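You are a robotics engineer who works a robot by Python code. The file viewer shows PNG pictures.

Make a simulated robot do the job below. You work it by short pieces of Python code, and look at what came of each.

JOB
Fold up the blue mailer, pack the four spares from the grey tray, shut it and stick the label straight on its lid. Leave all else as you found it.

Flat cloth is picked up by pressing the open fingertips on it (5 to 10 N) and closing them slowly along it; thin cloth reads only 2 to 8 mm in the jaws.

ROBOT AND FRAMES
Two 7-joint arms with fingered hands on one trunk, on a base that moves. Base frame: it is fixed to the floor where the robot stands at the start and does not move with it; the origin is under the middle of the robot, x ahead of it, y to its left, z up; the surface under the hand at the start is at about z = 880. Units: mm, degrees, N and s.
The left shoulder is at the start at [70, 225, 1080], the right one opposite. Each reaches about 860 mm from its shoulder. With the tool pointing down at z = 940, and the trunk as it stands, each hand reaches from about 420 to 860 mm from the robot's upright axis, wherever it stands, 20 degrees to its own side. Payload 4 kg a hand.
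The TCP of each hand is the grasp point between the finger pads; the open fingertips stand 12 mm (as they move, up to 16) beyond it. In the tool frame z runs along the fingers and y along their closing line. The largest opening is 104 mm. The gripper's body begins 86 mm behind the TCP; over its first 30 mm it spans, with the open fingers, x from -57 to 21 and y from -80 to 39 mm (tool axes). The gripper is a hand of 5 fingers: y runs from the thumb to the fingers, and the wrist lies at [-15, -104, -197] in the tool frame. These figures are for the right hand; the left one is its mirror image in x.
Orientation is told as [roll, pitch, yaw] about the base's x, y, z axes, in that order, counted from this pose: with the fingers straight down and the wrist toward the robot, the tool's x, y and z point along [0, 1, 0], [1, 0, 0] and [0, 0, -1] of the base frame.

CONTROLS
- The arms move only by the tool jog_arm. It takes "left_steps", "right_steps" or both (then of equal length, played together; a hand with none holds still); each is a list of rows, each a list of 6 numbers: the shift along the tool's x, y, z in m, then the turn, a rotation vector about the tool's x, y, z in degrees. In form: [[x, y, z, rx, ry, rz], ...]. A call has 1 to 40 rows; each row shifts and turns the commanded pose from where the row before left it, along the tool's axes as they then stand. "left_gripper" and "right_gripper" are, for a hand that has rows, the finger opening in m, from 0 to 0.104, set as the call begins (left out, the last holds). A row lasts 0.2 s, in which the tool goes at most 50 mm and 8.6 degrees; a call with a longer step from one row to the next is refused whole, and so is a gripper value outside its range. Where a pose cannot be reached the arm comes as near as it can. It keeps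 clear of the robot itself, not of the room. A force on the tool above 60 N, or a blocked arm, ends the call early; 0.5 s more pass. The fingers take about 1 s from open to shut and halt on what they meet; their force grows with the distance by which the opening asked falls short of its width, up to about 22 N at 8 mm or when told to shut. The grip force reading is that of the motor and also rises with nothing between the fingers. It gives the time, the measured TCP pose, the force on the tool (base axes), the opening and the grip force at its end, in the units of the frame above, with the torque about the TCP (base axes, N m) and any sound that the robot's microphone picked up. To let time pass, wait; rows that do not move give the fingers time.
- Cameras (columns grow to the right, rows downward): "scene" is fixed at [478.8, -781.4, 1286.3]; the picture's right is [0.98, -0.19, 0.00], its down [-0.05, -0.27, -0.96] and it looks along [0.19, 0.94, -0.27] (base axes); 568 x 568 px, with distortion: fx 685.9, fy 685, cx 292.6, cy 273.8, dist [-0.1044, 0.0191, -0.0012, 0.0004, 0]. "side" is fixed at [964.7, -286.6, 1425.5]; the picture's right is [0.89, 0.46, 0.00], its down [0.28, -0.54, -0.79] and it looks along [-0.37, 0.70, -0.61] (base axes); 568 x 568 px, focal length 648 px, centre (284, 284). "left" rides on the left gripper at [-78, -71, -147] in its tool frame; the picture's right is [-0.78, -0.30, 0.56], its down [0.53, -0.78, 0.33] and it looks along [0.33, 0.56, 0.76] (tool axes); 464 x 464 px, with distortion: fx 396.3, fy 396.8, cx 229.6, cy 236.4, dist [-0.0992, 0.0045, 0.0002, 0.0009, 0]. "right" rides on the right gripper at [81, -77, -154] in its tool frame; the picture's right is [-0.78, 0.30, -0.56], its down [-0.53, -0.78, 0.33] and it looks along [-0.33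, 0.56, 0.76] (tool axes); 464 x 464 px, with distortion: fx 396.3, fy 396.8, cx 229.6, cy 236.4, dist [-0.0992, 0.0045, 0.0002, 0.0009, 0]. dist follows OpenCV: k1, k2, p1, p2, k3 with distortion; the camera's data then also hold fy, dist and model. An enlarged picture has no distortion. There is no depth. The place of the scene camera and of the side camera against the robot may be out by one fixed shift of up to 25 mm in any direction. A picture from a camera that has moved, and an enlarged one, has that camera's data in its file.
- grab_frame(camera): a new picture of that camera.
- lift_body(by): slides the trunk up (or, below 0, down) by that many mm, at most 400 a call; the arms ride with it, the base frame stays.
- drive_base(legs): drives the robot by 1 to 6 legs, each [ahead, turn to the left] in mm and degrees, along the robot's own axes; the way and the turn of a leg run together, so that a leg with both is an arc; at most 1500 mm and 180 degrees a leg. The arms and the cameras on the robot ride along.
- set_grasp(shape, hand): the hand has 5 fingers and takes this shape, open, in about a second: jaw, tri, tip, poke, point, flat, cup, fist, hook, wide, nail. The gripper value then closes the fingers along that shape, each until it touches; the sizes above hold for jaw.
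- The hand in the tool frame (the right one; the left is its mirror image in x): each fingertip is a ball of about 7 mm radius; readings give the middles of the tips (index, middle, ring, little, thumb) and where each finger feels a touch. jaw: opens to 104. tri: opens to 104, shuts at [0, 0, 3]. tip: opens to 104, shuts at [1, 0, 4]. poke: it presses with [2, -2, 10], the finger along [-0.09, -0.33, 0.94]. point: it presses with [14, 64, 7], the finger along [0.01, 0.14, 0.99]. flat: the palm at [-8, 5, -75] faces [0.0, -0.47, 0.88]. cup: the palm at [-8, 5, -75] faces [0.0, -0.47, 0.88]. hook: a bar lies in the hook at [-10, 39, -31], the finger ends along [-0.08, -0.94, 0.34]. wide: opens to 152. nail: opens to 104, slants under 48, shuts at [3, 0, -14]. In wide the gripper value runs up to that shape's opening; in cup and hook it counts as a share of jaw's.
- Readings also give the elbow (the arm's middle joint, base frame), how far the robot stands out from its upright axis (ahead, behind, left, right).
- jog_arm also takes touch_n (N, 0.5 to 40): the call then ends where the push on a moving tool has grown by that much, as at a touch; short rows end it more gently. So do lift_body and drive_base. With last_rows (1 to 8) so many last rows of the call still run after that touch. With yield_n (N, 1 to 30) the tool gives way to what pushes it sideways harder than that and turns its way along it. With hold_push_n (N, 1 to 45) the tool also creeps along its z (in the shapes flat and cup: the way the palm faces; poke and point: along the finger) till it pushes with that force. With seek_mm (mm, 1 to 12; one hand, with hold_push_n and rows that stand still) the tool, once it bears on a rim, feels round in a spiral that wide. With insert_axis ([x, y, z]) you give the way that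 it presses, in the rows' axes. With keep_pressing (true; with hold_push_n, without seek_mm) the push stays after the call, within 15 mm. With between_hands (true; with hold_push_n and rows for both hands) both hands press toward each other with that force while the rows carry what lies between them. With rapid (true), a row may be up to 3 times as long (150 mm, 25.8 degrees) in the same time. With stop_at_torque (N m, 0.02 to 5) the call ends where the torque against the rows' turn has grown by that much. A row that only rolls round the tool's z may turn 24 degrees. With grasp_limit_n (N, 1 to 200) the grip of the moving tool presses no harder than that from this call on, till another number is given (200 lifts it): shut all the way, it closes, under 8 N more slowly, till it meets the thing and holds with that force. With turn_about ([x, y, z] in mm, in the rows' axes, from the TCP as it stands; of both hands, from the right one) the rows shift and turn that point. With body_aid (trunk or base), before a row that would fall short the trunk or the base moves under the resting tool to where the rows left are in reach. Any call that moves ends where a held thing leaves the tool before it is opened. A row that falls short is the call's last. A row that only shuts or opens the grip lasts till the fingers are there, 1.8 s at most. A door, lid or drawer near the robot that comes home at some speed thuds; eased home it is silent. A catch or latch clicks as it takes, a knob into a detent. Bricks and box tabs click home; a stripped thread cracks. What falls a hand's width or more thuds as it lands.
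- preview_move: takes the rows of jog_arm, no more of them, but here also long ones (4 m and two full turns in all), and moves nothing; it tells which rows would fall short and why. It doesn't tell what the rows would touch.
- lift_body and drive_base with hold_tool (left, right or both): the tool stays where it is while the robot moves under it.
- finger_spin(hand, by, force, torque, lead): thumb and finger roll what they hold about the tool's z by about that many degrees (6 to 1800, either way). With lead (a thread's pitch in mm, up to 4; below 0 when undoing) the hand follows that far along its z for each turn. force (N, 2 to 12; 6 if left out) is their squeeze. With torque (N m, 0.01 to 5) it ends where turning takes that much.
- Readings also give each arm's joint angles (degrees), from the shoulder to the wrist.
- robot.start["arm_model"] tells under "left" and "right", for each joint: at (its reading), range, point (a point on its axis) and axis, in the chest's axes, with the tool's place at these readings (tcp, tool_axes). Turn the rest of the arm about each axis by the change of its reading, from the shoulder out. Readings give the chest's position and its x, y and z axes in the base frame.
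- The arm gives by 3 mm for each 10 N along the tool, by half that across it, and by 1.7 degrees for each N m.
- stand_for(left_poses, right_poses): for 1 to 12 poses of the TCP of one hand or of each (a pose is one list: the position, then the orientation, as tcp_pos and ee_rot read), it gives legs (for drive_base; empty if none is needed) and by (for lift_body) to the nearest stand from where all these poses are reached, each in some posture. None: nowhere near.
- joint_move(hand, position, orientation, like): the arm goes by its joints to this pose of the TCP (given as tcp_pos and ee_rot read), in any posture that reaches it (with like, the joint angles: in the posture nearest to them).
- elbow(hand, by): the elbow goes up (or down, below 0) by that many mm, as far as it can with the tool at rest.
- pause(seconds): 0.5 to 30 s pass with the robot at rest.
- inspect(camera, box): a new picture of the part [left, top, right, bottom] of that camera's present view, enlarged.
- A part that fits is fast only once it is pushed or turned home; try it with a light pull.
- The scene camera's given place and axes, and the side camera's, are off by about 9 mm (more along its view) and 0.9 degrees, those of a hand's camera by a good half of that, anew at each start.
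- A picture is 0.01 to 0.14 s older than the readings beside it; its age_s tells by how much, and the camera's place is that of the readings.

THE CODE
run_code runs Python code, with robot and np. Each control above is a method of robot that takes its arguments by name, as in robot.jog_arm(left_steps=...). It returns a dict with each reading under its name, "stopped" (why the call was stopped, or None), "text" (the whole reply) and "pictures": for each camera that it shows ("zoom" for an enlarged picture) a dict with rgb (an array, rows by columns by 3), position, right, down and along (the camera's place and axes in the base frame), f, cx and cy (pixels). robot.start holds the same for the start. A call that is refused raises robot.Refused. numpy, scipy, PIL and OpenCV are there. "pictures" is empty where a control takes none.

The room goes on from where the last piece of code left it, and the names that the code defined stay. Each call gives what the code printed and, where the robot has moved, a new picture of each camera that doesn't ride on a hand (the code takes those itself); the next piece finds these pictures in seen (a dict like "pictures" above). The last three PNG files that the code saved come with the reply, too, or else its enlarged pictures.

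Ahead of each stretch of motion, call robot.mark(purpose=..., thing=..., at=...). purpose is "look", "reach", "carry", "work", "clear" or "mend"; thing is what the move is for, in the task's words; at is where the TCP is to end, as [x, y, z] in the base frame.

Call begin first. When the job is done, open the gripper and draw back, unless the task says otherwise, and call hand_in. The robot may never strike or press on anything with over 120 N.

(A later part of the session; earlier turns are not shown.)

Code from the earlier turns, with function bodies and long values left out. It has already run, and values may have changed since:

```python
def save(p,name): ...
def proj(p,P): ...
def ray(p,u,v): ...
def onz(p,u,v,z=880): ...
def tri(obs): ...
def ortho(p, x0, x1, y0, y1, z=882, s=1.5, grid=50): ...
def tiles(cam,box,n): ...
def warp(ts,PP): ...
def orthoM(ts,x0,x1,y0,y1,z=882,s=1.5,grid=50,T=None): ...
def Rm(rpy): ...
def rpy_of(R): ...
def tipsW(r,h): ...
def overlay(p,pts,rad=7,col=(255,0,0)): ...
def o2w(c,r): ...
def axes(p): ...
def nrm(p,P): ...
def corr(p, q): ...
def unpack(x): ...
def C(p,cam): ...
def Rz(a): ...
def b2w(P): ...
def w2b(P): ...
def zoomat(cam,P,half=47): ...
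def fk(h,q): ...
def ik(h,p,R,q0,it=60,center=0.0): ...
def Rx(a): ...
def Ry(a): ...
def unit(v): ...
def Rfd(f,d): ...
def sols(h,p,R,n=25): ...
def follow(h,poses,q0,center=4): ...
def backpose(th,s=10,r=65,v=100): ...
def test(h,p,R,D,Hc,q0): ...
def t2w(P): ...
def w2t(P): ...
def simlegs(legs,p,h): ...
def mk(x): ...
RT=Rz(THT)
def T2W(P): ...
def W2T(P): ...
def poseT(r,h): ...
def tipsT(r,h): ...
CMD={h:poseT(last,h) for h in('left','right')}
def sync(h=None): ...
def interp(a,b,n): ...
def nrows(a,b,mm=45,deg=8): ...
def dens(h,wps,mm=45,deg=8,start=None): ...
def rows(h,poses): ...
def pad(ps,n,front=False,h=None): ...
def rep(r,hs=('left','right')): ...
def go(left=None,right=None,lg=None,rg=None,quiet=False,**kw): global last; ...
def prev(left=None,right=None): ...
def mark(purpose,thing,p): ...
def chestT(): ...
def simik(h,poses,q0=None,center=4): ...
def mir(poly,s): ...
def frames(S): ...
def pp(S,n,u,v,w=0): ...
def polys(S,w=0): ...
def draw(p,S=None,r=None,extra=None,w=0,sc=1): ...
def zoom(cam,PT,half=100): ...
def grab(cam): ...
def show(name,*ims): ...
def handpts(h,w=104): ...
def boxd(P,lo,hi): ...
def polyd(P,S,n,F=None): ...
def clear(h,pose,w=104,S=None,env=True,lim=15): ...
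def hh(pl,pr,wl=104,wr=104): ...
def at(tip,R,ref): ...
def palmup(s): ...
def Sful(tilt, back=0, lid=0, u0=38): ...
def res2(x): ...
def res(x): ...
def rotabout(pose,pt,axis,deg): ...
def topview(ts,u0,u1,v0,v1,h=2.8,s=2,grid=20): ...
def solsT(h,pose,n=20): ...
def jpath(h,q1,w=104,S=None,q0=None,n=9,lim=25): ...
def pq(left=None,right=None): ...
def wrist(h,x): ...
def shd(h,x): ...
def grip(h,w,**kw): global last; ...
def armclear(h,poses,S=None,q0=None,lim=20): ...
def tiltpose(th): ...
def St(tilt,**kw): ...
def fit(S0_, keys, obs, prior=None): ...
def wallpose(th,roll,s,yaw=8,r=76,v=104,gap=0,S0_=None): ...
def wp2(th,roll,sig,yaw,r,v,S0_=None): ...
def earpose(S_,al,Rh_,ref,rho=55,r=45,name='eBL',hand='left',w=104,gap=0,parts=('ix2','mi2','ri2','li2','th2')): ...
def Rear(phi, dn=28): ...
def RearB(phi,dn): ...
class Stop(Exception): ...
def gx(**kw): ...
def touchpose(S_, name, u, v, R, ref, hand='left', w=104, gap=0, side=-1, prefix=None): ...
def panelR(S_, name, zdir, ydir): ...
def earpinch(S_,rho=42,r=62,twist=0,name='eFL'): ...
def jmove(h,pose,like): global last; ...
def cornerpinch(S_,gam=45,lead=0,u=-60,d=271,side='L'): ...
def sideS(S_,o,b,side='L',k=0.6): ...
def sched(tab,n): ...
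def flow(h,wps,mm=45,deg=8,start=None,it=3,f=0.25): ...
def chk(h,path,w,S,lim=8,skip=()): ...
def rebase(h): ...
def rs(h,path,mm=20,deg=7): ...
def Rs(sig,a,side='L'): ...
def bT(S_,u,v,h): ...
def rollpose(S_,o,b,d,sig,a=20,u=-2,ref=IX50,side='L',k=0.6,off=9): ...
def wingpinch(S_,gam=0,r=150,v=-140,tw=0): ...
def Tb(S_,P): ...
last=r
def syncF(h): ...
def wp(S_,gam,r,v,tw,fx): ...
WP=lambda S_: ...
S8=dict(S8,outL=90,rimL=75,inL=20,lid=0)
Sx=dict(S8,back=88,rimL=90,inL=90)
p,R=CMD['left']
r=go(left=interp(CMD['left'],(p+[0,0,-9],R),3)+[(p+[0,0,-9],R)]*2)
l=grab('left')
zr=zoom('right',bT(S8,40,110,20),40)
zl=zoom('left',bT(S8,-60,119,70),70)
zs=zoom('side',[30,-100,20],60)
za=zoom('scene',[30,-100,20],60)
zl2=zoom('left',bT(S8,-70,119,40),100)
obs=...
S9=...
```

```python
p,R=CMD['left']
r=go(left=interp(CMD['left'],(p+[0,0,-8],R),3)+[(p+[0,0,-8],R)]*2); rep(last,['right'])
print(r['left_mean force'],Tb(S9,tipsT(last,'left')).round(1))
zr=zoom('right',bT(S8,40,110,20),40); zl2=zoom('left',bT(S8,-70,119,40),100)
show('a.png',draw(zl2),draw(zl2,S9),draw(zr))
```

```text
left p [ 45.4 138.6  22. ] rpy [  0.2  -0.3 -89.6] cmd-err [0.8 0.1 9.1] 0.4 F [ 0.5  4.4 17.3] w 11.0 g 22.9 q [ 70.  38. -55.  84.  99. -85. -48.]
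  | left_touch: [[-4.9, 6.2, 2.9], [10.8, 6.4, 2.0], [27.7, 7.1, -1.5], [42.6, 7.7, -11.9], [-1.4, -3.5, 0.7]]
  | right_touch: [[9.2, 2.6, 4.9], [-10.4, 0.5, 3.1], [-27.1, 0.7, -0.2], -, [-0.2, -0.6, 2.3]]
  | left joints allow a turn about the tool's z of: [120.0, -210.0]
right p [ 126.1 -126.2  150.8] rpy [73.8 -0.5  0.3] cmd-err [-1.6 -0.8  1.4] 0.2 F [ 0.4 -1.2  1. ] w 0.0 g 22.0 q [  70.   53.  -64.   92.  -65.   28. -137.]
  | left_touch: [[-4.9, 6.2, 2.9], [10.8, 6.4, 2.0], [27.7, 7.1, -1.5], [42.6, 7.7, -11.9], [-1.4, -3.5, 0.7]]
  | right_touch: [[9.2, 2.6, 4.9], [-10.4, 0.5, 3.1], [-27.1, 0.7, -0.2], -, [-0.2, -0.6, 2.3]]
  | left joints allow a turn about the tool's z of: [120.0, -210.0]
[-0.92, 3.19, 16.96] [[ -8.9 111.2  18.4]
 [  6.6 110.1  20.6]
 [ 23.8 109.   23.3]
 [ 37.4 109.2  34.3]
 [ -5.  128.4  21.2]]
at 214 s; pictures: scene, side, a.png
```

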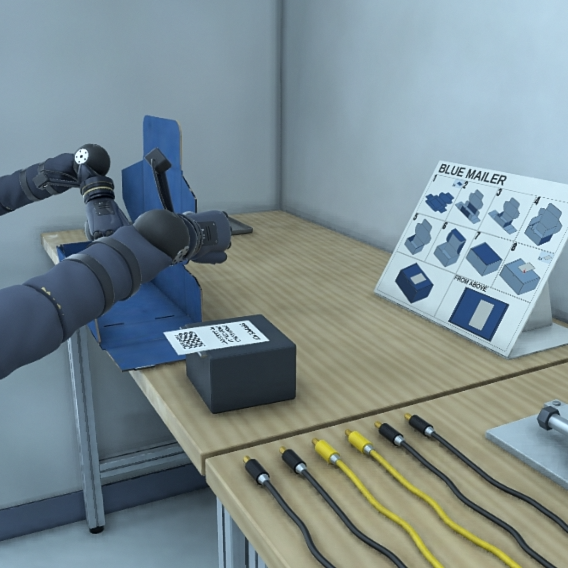

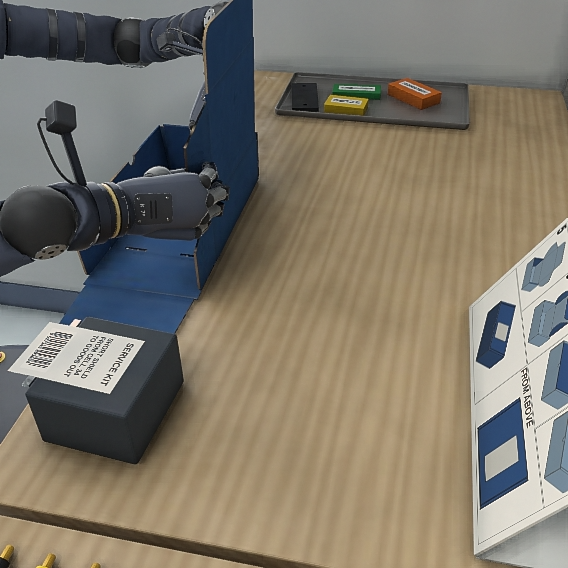

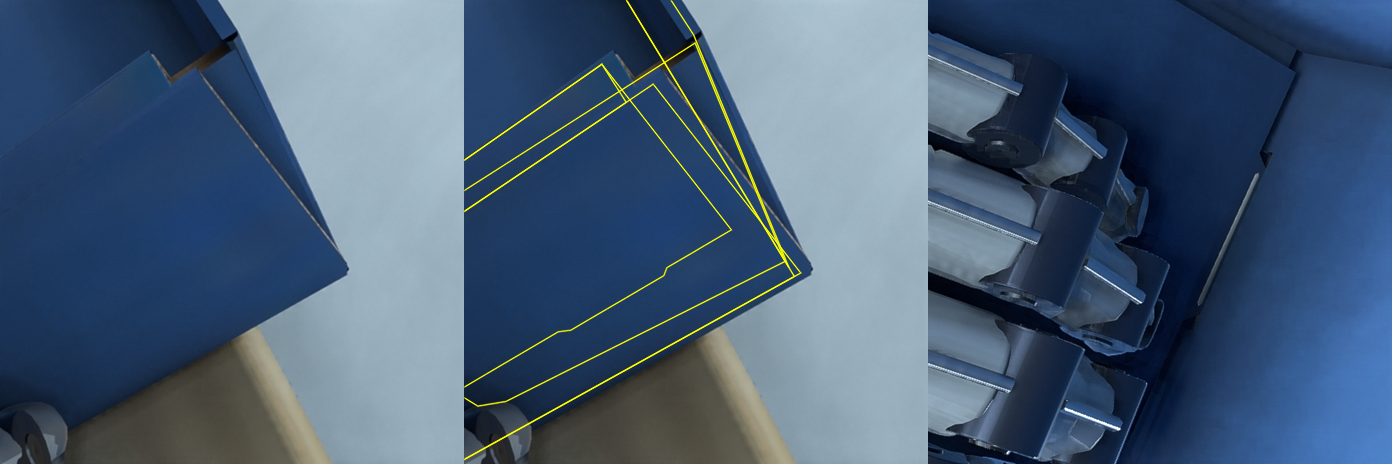

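```python
z1=zoom('right',bT(S9,55,116,3),14); z2=zoom('right',bT(S9,75,119,84),14); z3=zoom('left',bT(S9,-76,119,84),28)
show('a.png',draw(z1,sc=1.3),draw(z2,sc=1.3),draw(z3,sc=1.3))
print(W2T(z1['position']).round(),W2T(z3['position']).round())
print(last['text'])
```

```text
[  57. -239.  263.] [-40. 222. 185.]
clock: 214.0
left_tcp_pos: [391.4, 520.6, 902.7]
left_ee_rot: [0.2, -0.3, -73.5]
left_contact_force: [-0.8, 4.4, 17.3]
left_mean force: [-0.92, 3.19, 16.96]
left_torque: [-0.05, -0.07, -0.06]
left_gripper_width: 11.0
left_grip_force: 22.9
left_shape: jaw
left_fingertips: [[-4.7, 9.5, 3.6], [10.7, 10.9, 1.5], [27.9, 12.2, -1.1], [41.6, 12.3, -12.1], [-0.6, -7.6, 0.8]]
left_touch: [[-4.9, 6.2, 2.9], [10.8, 6.4, 2.0], [27.7, 7.1, -1.5], [42.6, 7.7, -11.9], [-1.4, -3.5, 0.7]]
left_joint angles: [70.0, 37.8, -55.4, 84.1, 99.4, -84.6, -47.8]
left_elbow: [95.5, 721.6, 1004.3]
right_tcp_pos: [542.5, 288.7, 1031.5]
right_ee_rot: [73.8, -0.5, 16.4]
right_contact_force: [0.7, -1.0, 1.0]
right_mean force: [1.44, -1.12, -0.04]
right_torque: [0.0, -0.09, -0.02]
right_gripper_width: 0.0
right_grip_force: 22.0
right_shape: wide
right_fingertips: [[9.1, 5.5, 3.2], [-11.1, 6.2, 3.1], [-28.3, 5.0, 0.1], [-42.1, 4.7, -12.3], [-0.2, -6.2, 2.4]]
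right_touch: [[9.2, 2.6, 4.9], [-10.4, 0.5, 3.1], [-27.1, 0.7, -0.2], -, [-0.2, -0.6, 2.3]]
right_joint angles: [70.4, 52.9, -64.0, 91.9, -65.2, 28.3, -137.1]
right_elbow: [293.0, -149.6, 1019.3]
left joints allow a turn about the tool's z of: [120.0, -210.0]
trunk travel left (down, up): [-578.0, 362.0]
robot x, y, heading: [-105.2, 228.8, 16.0]
stands out: [686.0, 270.0, 495.0, 554.0]
chest position: [-106.0, 230.4, 1083.3]
chest axes: [[0.9609, 0.2769, 0.0015], [-0.2769, 0.9609, 0.0002], [-0.0014, -0.0006, 1.0]]
at 214 s; pictures: a.png
```

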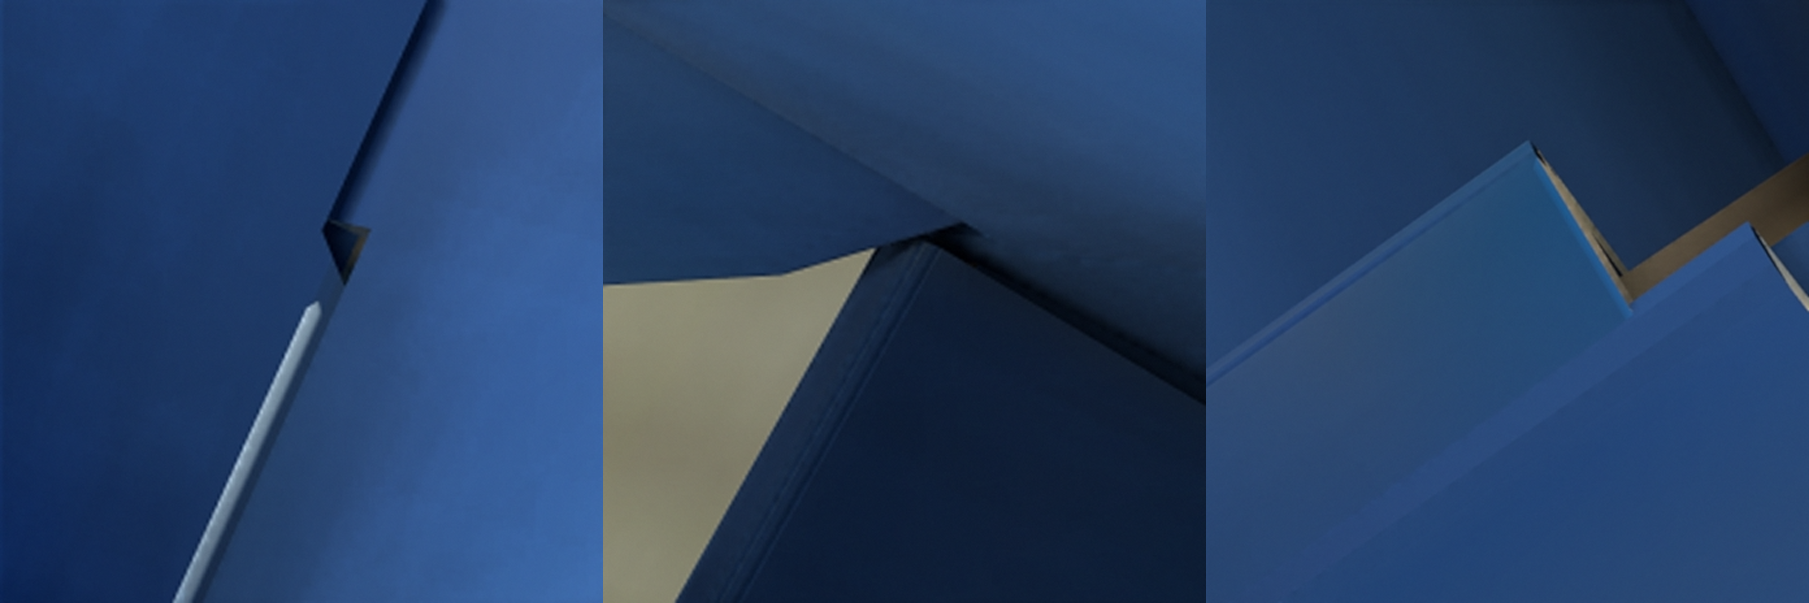

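```python
p,R=CMD['left']; axv=Rz(S9['yaw'])@np.array([0,1.,0])
pL=[]
for t in np.linspace(0,1,6)[1:]:
    x=rotabout((p+[0,0,3*min(1,3*t)],R),p+[0,0,3*min(1,3*t)-3],axv,-21*t); pL.append(x)
print(pq(left=pL))
mark('work','left inner wall of the blue mailer (press tabs home)',pL[-1][0])
r=go(left=pL+[pL[-1]]*2); rep(last,['right'])
print(r.get('left_mean force'),r['left_torque'],Tb(S9,tipsT(last,'left')).round(1))
z1=zoom('right',bT(S9,55,116,3),14); zr=zoom('right',bT(S9,10,119,70),60); l=grab('left')
show('a.png',draw(z1),draw(zr),draw(l))
```

```text
every row is in reach
left p [ 44.4 138.6  20.2] rpy [ 21.   -0.4 -89.6] cmd-err [0.8 0.  4.5] 0.2 F [ 0.1  2.7 11.4] w 10.6 g 22.0 q [ 64.  46. -53. 103.  87. -69. -48.]
  | left_touch: [[-4.7, 6.1, 2.6], [10.6, 6.9, 3.5], [26.6, 6.3, 0.0], [42.7, 7.4, -12.1], [1.9, -2.6, 1.3]]
  | right_touch: [[4.5, 1.6, 4.3], [-10.5, 0.8, 3.9], [-26.7, 0.1, -0.4], -, [-1.0, -0.3, 2.6]]
  | left joints allow a turn about the tool's z of: [150.0, -120.0]
right p [ 126.5 -126.4  151.2] rpy [73.8 -0.6  0.1] cmd-err [-1.1 -1.   1.8] 0.2 F [ 1.  -2.7  0.5] w 0.0 g 22.1 q [  70.   53.  -64.   92.  -65.   28. -137.]
  | left_touch: [[-4.7, 6.1, 2.6], [10.6, 6.9, 3.5], [26.6, 6.3, 0.0], [42.7, 7.4, -12.1], [1.9, -2.6, 1.3]]
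  | right_touch: [[4.5, 1.6, 4.3], [-10.5, 0.8, 3.9], [-26.7, 0.1, -0.4], -, [-1.0, -0.3, 2.6]]
  | left joints allow a turn about the tool's z of: [150.0, -120.0]
[-1.17, 2.56, 11.16] [-0.07, 0.12, -0.03] [[ -8.3 111.2  15.2]
 [  6.3 110.4  22. ]
 [ 19.4 109.7  30.4]
 [ 29.3 109.2  46.5]
 [ -4.2 128.7  19. ]]
at 216 s; pictures: scene, side, a.png
```

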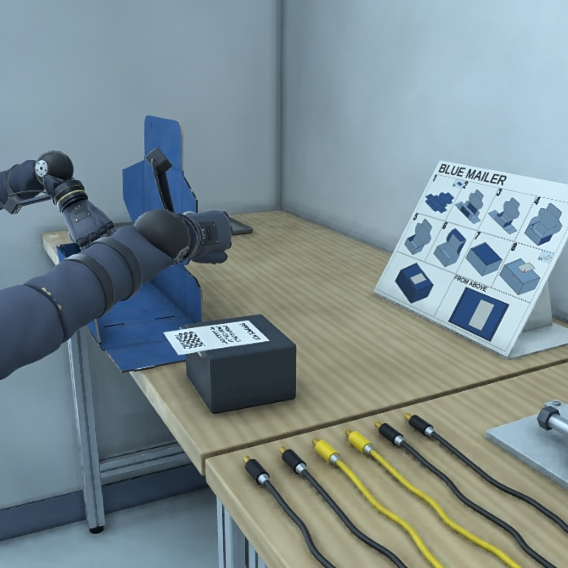

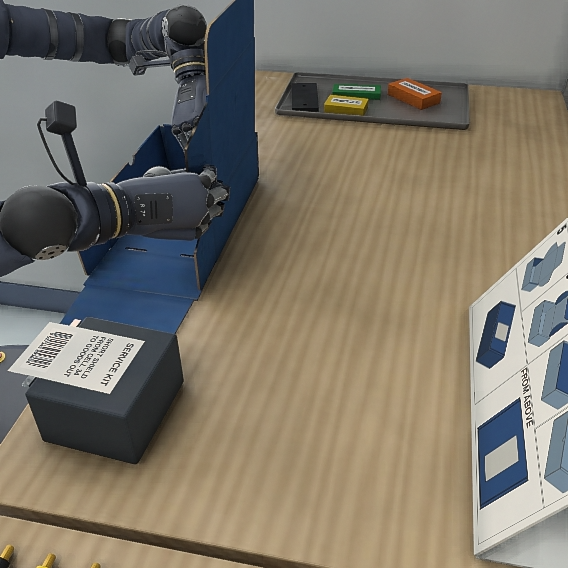

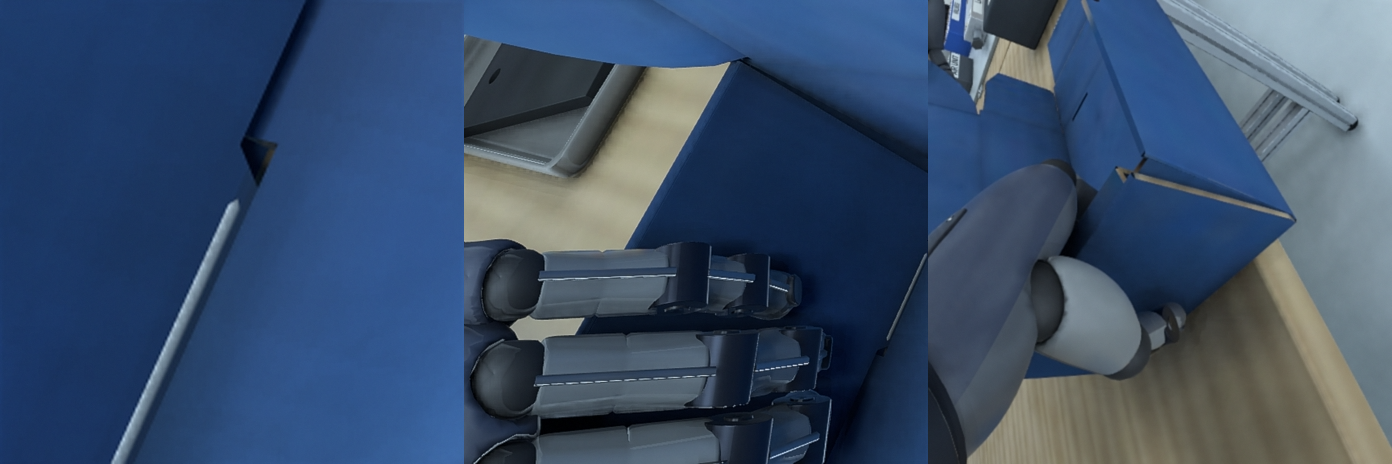

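```python
p,R=CMD['left']
pL=[rotabout((p,R),p+[0,0,-3],axv,-9*t) for t in (1/3,2/3,1)]
r=go(left=pL+[pL[-1]]*2); rep(last,['right'])
print(r.get('left_mean force'),(RT.T@np.array(r['left_torque'])).round(2),Tb(S9,tipsT(last,'left')).round(1))
z1=zoom('right',bT(S9,55,116,3),14); zr=zoom('side',bT(S9,-50,119,80),30); l=grab('left')
show('a.png',draw(z1),draw(zr),draw(l))
```

```text
left p [ 44.4 138.2  20. ] rpy [ 29.6  -0.6 -89.9] cmd-err [ 1.3 -0.4  4.3] 0.5 F [ 2.2 -0.1 10.6] w 9.9 g 22.2 q [ 60.  50. -52. 110.  81. -63. -48.]
  | left_touch: [[-6.9, 4.8, 3.3], [10.7, 6.2, 2.8], [28.5, 5.2, 0.8], [43.7, 5.9, -12.0], [0.4, -3.4, 0.1]]
  | right_touch: [[6.2, 1.7, 5.5], [-10.9, 1.0, 3.4], [-27.0, 0.4, -0.1], -, [-0.9, -1.4, 2.6]]
  | left joints allow a turn about the tool's z of: [170.0, -160.0]
right p [ 126.4 -126.3  151.7] rpy [73.8 -0.5  0.1] cmd-err [-1.3 -0.9  2.3] 0.1 F [ 0.1 -1.5  0.7] w 0.0 g 21.5 q [  70.   53.  -64.   92.  -65.   28. -137.]
  | left_touch: [[-6.9, 4.8, 3.3], [10.7, 6.2, 2.8], [28.5, 5.2, 0.8], [43.7, 5.9, -12.0], [0.4, -3.4, 0.1]]
  | right_touch: [[6.2, 1.7, 5.5], [-10.9, 1.0, 3.4], [-27.0, 0.4, -0.1], -, [-0.9, -1.4, 2.6]]
  | left joints allow a turn about the tool's z of: [170.0, -160.0]
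[1.78, 0.85, 9.95] [0.1 0.3 0. ] [[ -9.2 110.3  13.9]
 [  5.8 109.9  23.5]
 [ 18.8 110.2  34. ]
 [ 25.8 109.9  51.8]
 [ -4.  129.1  19.5]]
at 217 s; pictures: scene, side, a.png
```

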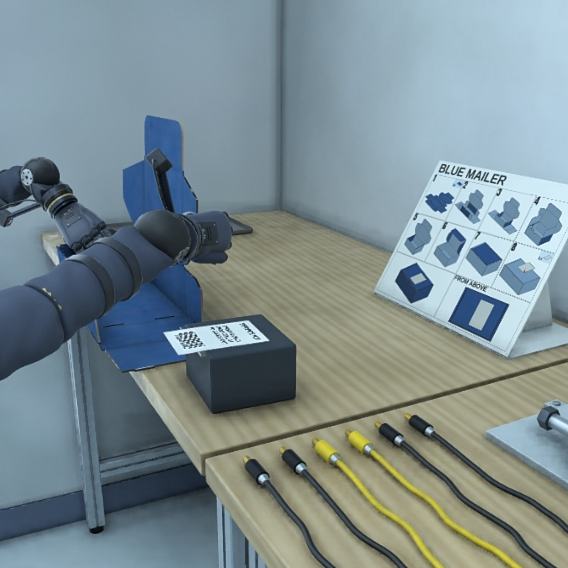

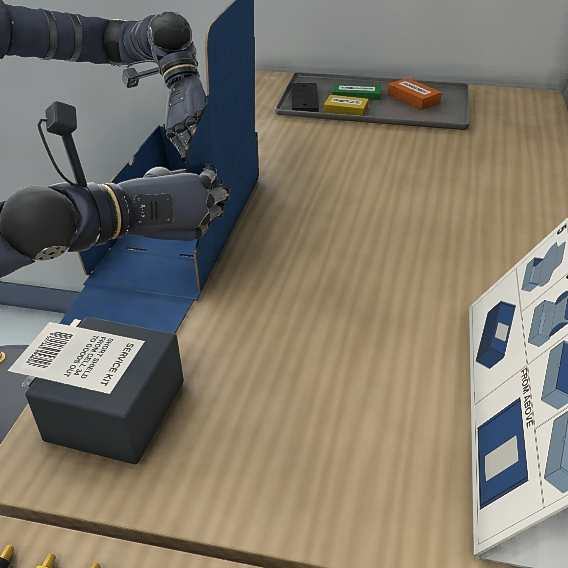

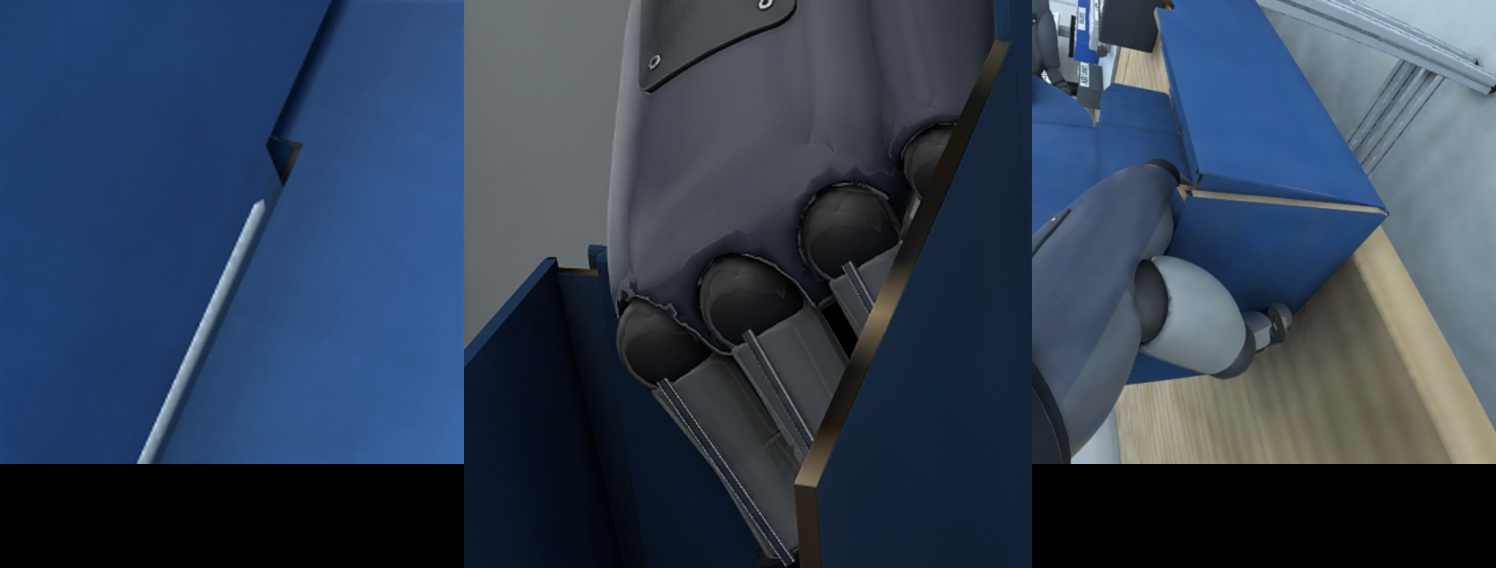

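```python
def snd(r): return [x for x in r['text'].split('\n') if any(k in x.lower() for k in('sound','click','thud','heard','crack'))]
for k in range(2):
    p,R=CMD['left']
    x=rotabout((p+[0,0,-7],R),p+[0,0,-10],axv,-2)
    r=go(left=interp(CMD['left'],x,2)+[x]*2); rep(last,['right'])
    print(snd(r),r.get('left_mean force'),(RT.T@np.array(r['left_torque'])).round(2),Tb(S9,tipsT(last,'left'))[0].round(1))
    if snd(r) or r['stopped']: break
z1=zoom('right',bT(S9,55,116,3),14); zr=zoom('side',bT(S9,-50,119,80),30); l=grab('left')
show('a.png',draw(z1),draw(zr),draw(l))
```

```text
left p [ 40.5 137.8  18.8] rpy [ 31.   -0.6 -89.5] cmd-err [-2.5 -0.7 10.1] 1.1 F [ 2.9  0.2 22.4] w 9.1 g 22.4 q [ 60.  50. -52. 111.  79. -62. -48.]
  | left_touch: [[-4.9, 3.8, 3.5], [11.6, 5.1, 3.4], [27.3, 6.0, -0.2], [42.8, 6.3, -11.9], [2.1, -4.1, 1.2]]
  | right_touch: [[6.3, 1.4, 4.1], [-11.1, 1.2, 3.0], [-29.0, -0.2, 0.2], -, [0.4, -1.4, 3.5]]
  | left joints allow a turn about the tool's z of: [190.0, -160.0]
  | heard: click, click
right p [ 126.8 -126.2  151.8] rpy [73.8 -0.5  0.1] cmd-err [-0.9 -0.8  2.4] 0.1 F [ 0.7 -0.7  1.4] w 0.0 g 22.3 q [  70.   53.  -64.   92.  -65.   28. -137.]
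  | left_touch: [[-4.9, 3.8, 3.5], [11.6, 5.1, 3.4], [27.3, 6.0, -0.2], [42.8, 6.3, -11.9], [2.1, -4.1, 1.2]]
  | right_touch: [[6.3, 1.4, 4.1], [-11.1, 1.2, 3.0], [-29.0, -0.2, 0.2], -, [0.4, -1.4, 3.5]]
  | left joints allow a turn about the tool's z of: [190.0, -160.0]
  | heard: click, click
['heard: click, click'] [3.24, 2.28, 22.39] [0.2 1.1 0.1] [-11.5 110.3  13. ]
at 218 s; pictures: scene, side, a.png
```

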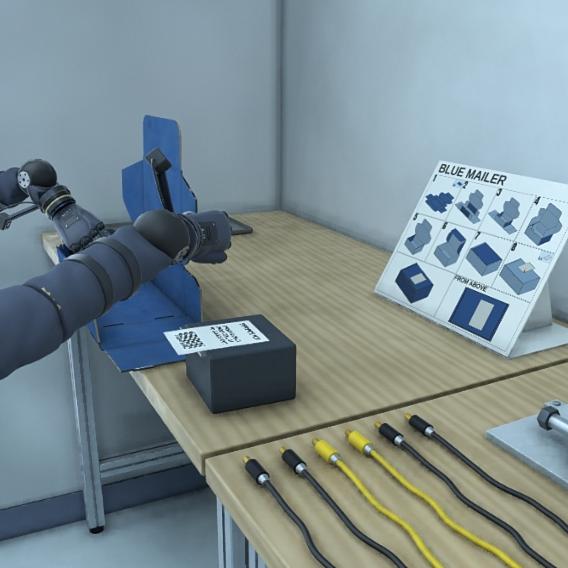

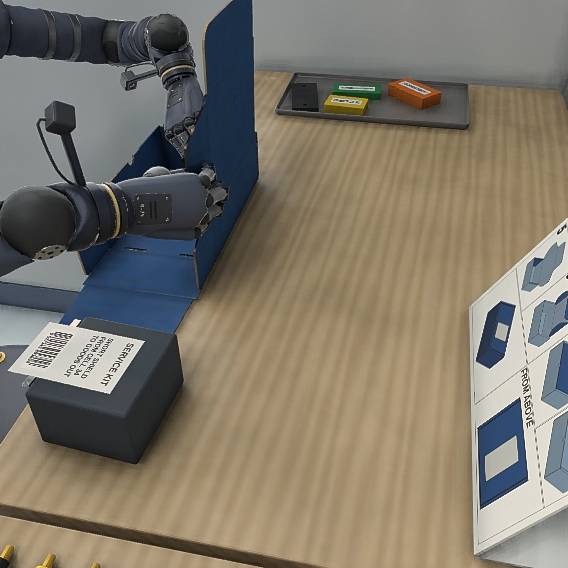

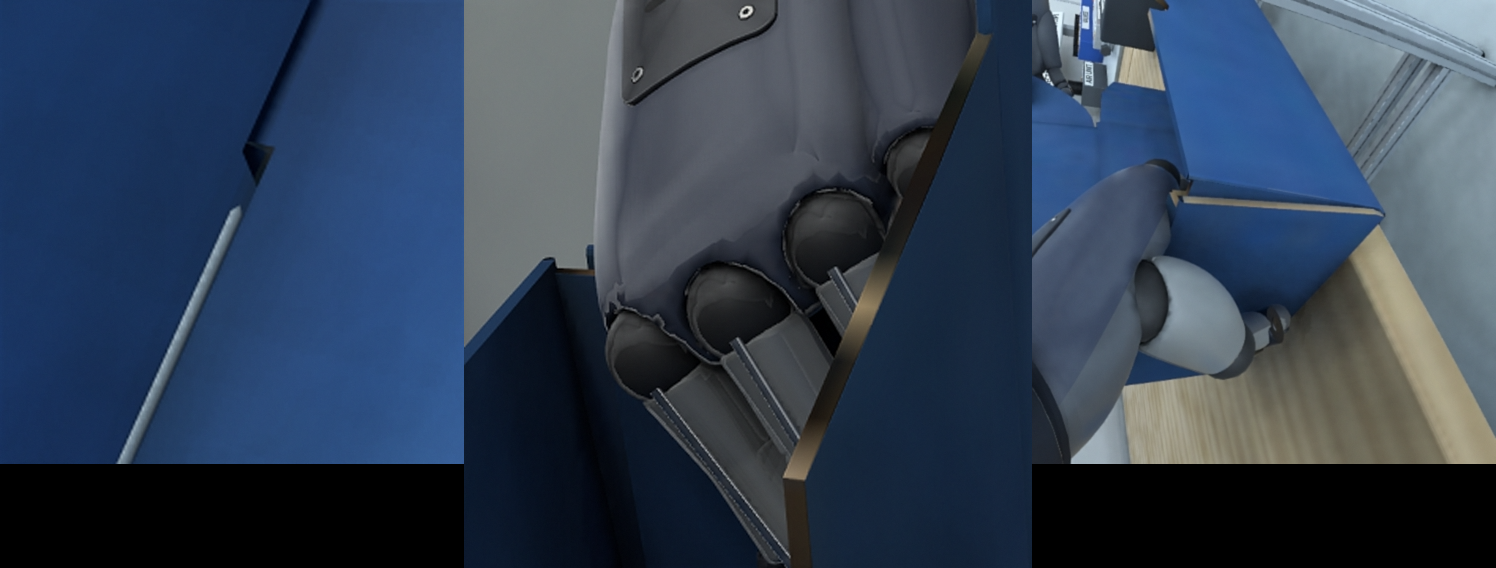

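```python
p,R=CMD['left']
x=rotabout((p+[1,0,-8],R),p+[0,0,-11],axv,-2.5)
r=go(left=interp(CMD['left'],x,2)+[x]*2); rep(last,['right'])
print(snd(r),r.get('left_mean force'),(RT.T@np.array(r['left_torque'])).round(2),Tb(S9,tipsT(last,'left'))[0].round(1))
z1=zoom('right',bT(S9,55,116,3),14); zr=zoom('side',bT(S9,-50,119,80),30); l=grab('left')
show('a.png',draw(z1),draw(zr),draw(l))
```

```text
left p [ 42.9 137.3  18.3] rpy [ 32.4  -0.5 -89.3] cmd-err [-1.  -1.2 17.6] 2.2 F [ 2.1  1.7 36.4] w 8.7 g 21.9 q [ 59.  50. -52. 112.  78. -60. -48.]
  | left_touch: [[-4.6, 5.2, 3.2], [11.2, 4.8, 2.9], [28.3, 5.9, -1.0], [43.8, 5.9, -11.8], [1.7, -4.6, 0.7]]
  | right_touch: [[7.9, 1.6, 3.8], [-11.3, 1.1, 2.4], [-28.7, 0.0, 0.1], -, [0.1, -2.2, 3.1]]
  | left joints allow a turn about the tool's z of: [200.0, -170.0]
right p [ 124.8 -128.4  152.1] rpy [73.8 -0.6  0.1] cmd-err [-2.9 -3.   2.7] 0.2 F [-0.6 -2.2  0.8] w 0.0 g 21.7 q [  70.   53.  -64.   92.  -65.   28. -137.]
  | left_touch: [[-4.6, 5.2, 3.2], [11.2, 4.8, 2.9], [28.3, 5.9, -1.0], [43.8, 5.9, -11.8], [1.7, -4.6, 0.7]]
  | right_touch: [[7.9, 1.6, 3.8], [-11.3, 1.1, 2.4], [-28.7, 0.0, 0.1], -, [0.1, -2.2, 3.1]]
  | left joints allow a turn about the tool's z of: [200.0, -170.0]
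[] [2.99, 2.06, 36.04] [0.3 1.9 0.2] [ -8.9 109.8  12.4]
at 219 s; pictures: scene, side, a.png
```

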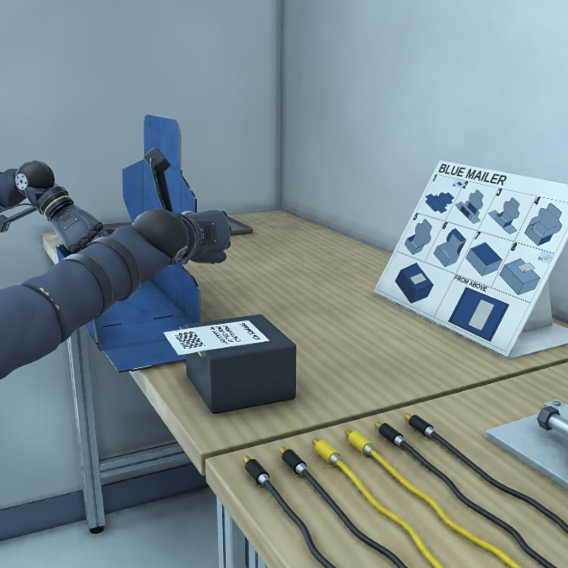

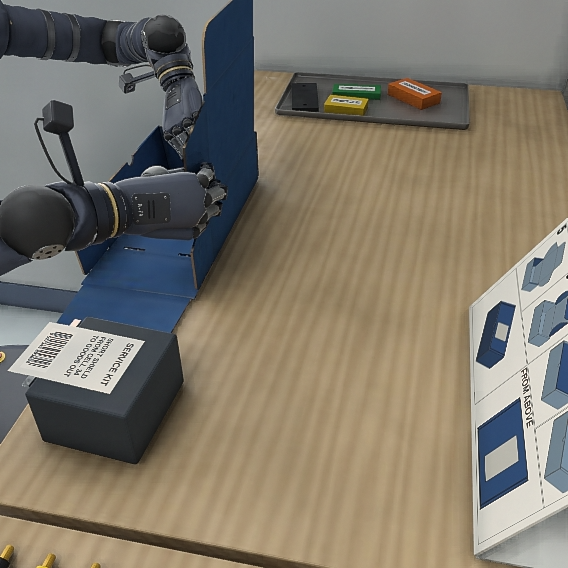

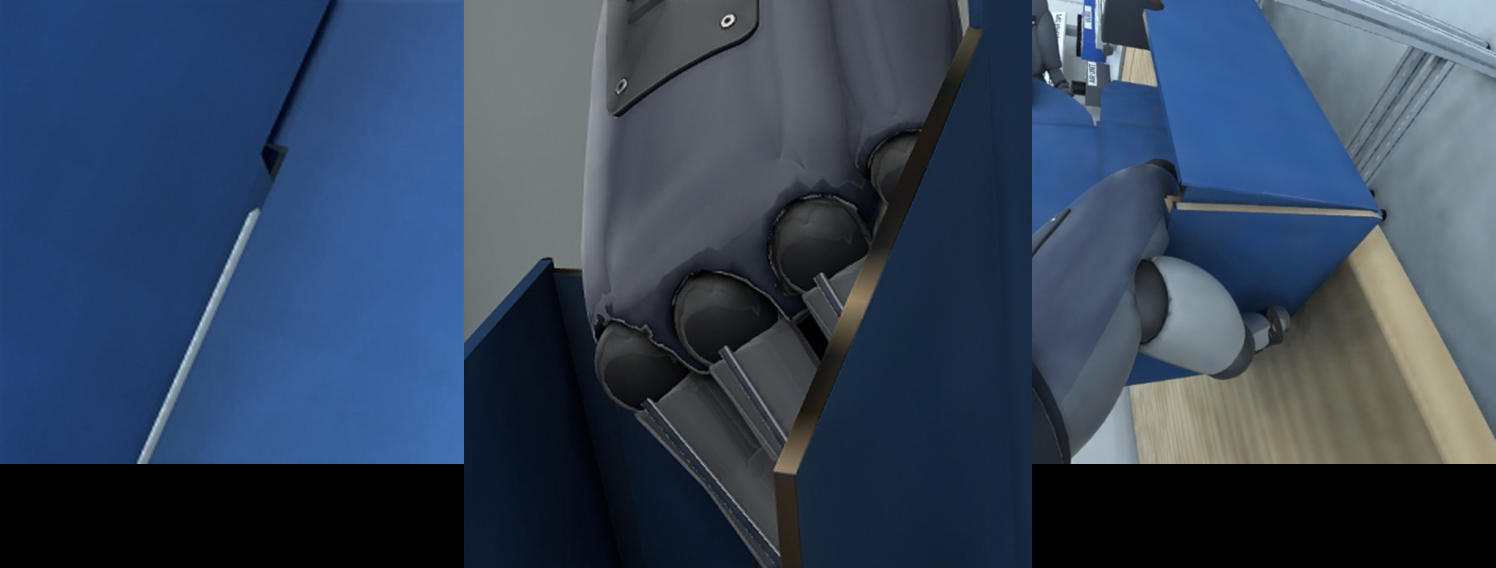

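```python
_hp=handpts
def handpts(h,w=104):
    if w<=104: return _hp(h,w)
    P,r,N=_hp(h,104); t=(w-104)/48.; P=P.copy()
    for i,n in enumerate(N):
        if n[:2] in('ix','mi','ri','li','th'):
            s=np.clip((P[i,2]+80)/83,0,1); sg=-1 if n[:2]=='th' else 1
            P[i,1]+=sg*25*t*s; P[i,2]-=16*t*s
    return P,r,N
SA=dict(S9,h=0,roll=0,pitch=0,front=85,back=86,outL=90,rimL=75,inL=105,wR=2,eFL=90,eBL=90,u=47.5,v=17.5,yaw=-0.6)
def Rside(S_,sig,a): return Rz(S_['yaw']+a)@Rx(sig)@Rm([0,0,0])
THW=np.array([0,-84.5,-14.]); 
for sig in (70,60):
    A0=at(bT(SA,-103,-212,52),Rside(SA,sig,-15),THW); A1=at(bT(SA,-98,-172,52),Rside(SA,sig,-15),THW); A2=at(bT(SA,-68,-172,52),Rside(SA,sig,-8),THW); A3=at(bT(SA,-66,-168,52),Rside(SA,sig,0),THW)
    A4=(bT(SA,0,-160,50),Rside(SA,sig,0)); A5=(bT(SA,0,-88,50),Rside(SA,sig,0))
    for x,w,e in ((A0,152,(0,0)),(A1,152,(0,0)),(A2,152,(25,0)),(A3,152,(27,0)),(A4,60,(55,55)),(A5,60,(138,138))):
        print(sig,x[0].round(),Tb(SA,x[0]+x[1]@[-11,84 if w>104 else 37,-12 if w>104 else 4]).round(),shd('right',x),clear('right',x,w,dict(SA,eFR=e[0],eBR=e[1]),lim=16))
    p,R=CMD['right']
    pth=flow('right',[(p+[-10,-75,10],R),(A0[0]+[20,-20,70],A0[1]),A0,A1],it=2)+dens('right',[A2,A3,A4,A5],start=A1)
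    simik('right',pth); chk('right',pth[:8],152,SA,lim=12); print(pq(right=pth),armclear('right',pth,SA))
```

```text
70 [  27. -203.   47.] [  59. -257.   41.] 362 {'table': (10, 'li2'), 'disp': (10, 'p30'), 'inR': (7, 'li2')}
70 [  33. -164.   47.] [  64. -217.   41.] 355 {'table': (10, 'li2'), 'eFR': (-5, 'th1'), 'inR': (7, 'li2')}
70 [  63. -153.   47.] [  99. -197.   41.] 404 {'table': (10, 'li2'), 'label': (15, 'wr0'), 'eFR': (-3, 'th1'), 'eBR': (-1, 'ix1'), 'rimR': (15, 'li2'), 'inR': (10, 'li2')}
70 [  64. -138.   47.] [ 102. -170.   41.] 429 {'table': (10, 'li2'), 'disp': (10, 'wr0'), 'label': (-1, 'wr0'), 'eFR': (-8, 'th1'), 'eBR': (-7, 'ix1'), 'outR': (11, 'li1'), 'rimR': (11, 'li1'), 'inR': (11, 'li1')}
70 [  46. -142.   50.] [  37. -160.   38.] 412 {'table': (8, 'li2'), 'label': (11, 'wr0'), 'eFR': (-3, 'th2'), 'eBR': (-6, 'ix2'), 'outR': (5, 'li2'), 'rimR': (9, 'li1'), 'inR': (10, 'li1')}
70 [ 47. -70.  50.] [ 37. -88.  38.] 401 {'table': (8, 'li2'), 'base': (5, 'li2'), 'eFR': (2, 'th2'), 'eBR': (0, 'ix2'), 'outR': (6, 'li2')}
right ik maxerr 0.0 min margin 24 end q [  62.   56.  -73.  110. -111.   15.  -98.] min elbow h 96
   right 3 [  42. -217.   96.] {'disp': (-3, 'p30'), 'label': (7, 'p30')}
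   right 4 [  31. -202.   58.] {'disp': (9, 'p30')}
   right 5 [  33. -164.   47.] {'table': (10, 'li2'), 'eFR': (-5, 'th1'), 'inR': (7, 'li2')}
   right 6 [  63. -153.   47.] {'table': (10, 'li2'), 'eFR': (6, 'th2'), 'eBR': (-1, 'ix1'), 'inR': (10, 'li2')}
   right 7 [  64. -138.   47.] {'table': (10, 'li2'), 'disp': (10, 'wr0'), 'label': (-1, 'wr0'), 'eFR': (8, 'th2'), 'eBR': (-7, 'ix1'), 'outR': (11, 'li1'), 'rimR': (11, 'li1'), 'inR': (11, 'li1')}
every row is in reach {'label': (2, 7)}
60 [  27. -204.   45.] [  59. -259.   41.] 354 {'disp': (9, 'p30'), 'inR': (13, 'li2')}
60 [  32. -165.   45.] [  64. -219.   41.] 348 {'eFR': (-7, 'th1'), 'inR': (13, 'li2')}
60 [  63. -154.   45.] [  98. -199.   41.] 396 {'eFR': (-5, 'th1'), 'eBR': (-3, 'ix1'), 'inR': (16, 'li2')}
60 [  64. -139.   45.] [ 102. -172.   41.] 420 {'eFR': (-8, 'th1'), 'eBR': (-8, 'ix1')}
60 [  46. -142.   50.] [  37. -162.   38.] 402 {'table': (14, 'li2'), 'eFR': (-3, 'th2'), 'eBR': (-6, 'ix2'), 'outR': (11, 'li2'), 'rimR': (13, 'li2'), 'inR': (16, 'li2')}
60 [ 47. -70.  50.] [ 37. -90.  38.] 393 {'table': (14, 'li2'), 'base': (11, 'li2'), 'eFR': (2, 'th2'), 'eBR': (0, 'ix2'), 'outR': (11, 'li2')}
right ik maxerr 0.0 min margin 22 end q [  69.   55.  -76.  112. -116.   25.  -94.] min elbow h 130
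   right 4 [  39. -216.   86.] {'disp': (2, 'li0')}
   right 5 [  30. -201.   52.] {'disp': (11, 'p30')}
   right 6 [  32. -165.   45.] {'eFR': (-7, 'th1')}
   right 7 [  63. -154.   45.] {'eFR': (6, 'th2'), 'eBR': (-3, 'ix1')}
every row is in reach {}
at 219 s; pictures: scene, side
```

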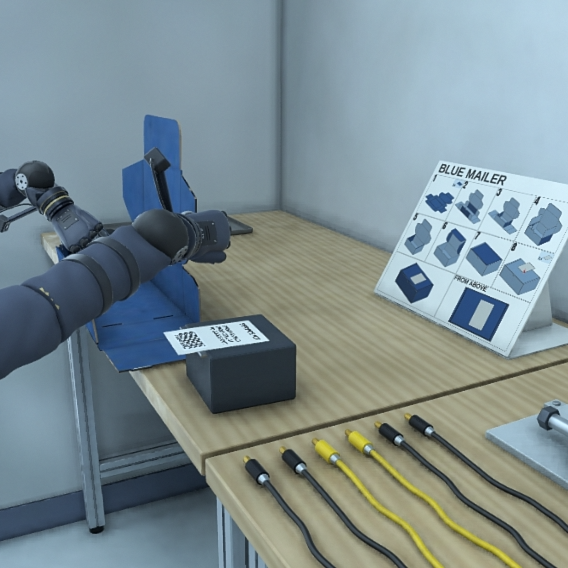

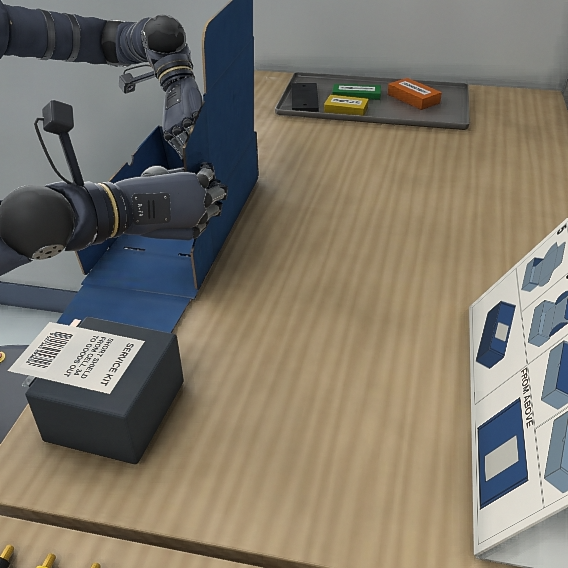

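```python
sig=48
A1=at(bT(SA,-108,-170,54),Rside(SA,sig,-15),THW); A0=(A1[0]+[0,-4,75],A1[1])
sync('right'); p,R=CMD['right']
pth=flow('right',[(p+[-5,-80,15],R),(A0[0]+[35,-22,25],A0[1]),A0,A1],it=2,mm=35)
chk('right',pth,152,SA,lim=14); simik('right',pth); print(len(pth),pq(right=pth),armclear('right',pth,SA))
pl,Rl=CMD['left']; xl=rotabout((pl+[0,0,5],Rl),pl+[0,0,5],axv,3.2)
mark('reach','right ears of the blue mailer',A1[0])
gx(left=interp(CMD['left'],xl,2),right=[CMD['right']]+pth,rg=152)
print(last['right_fingertips'],(RT.T@np.array(last['left_torque'])).round(2),Tb(SA,tipsT(last,'right')).round(),Tb(SA,tipsT(last,'left'))[0].round(1))
r_=grab('right'); zd=zoom('side',[40,-60,50],150); za=zoom('scene',[40,-60,50],110)
show('a.png',draw(r_,SA,last,sc=1.2),draw(zd,SA,last),draw(za,SA,last))
```

```text
right 8 [  22. -164.   45.] {'eFR': (1, 'th1')}
right ik maxerr 0.0 min margin 19 end q [  68.   68.  -72.  125. -131.   42.  -78.] min elbow h 132
9 every row is in reach {}
left p [ 41.3 136.1  18.3] rpy [ 31.6  -0.5 -89.6] cmd-err [-2.6 -2.4 12.6] 0.4 F [-0.6  0.3 23. ] w 8.1 g 21.7 q [ 60.  50. -53. 111.  79. -60. -48.]
right p [  20.4 -164.3   54.6] rpy [ 48.5   1.2 -14.9] cmd-err [-1.5 -0.3 10. ] 1.5 F [-2.2 -8.3 19.2] w 151.4 g 0.1 q [  76.   70.  -80.  124. -127.   40.  -78.]
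  | left_touch: [[-5.0, 5.1, 4.3], [11.2, 5.4, 3.4], [27.4, 5.9, -0.1], [43.6, 6.0, -11.8], [2.0, -4.8, 1.0]]
  | right_touch: [-, -, -, -, [2.1, -66.2, -21.4]]
  | left joints allow a turn about the tool's z of: [180.0, -160.0]
  | right joints allow a turn about the tool's z of: [360.0, -150.0]
[[5.5, 84.1, -14.2], [-10.7, 82.9, -13.9], [-28.0, 82.3, -17.2], [-45.3, 75.8, -35.9], [7.3, -84.5, -16.0]] [0.3 0.4 0.1] [[  55. -210.   66.]
 [  51. -220.   54.]
 [  47. -233.   43.]
 [  34. -256.   43.]
 [-108. -168.   72.]] [ -9.6 108.9  12.5]
at 222 s; pictures: scene, side, a.png
```

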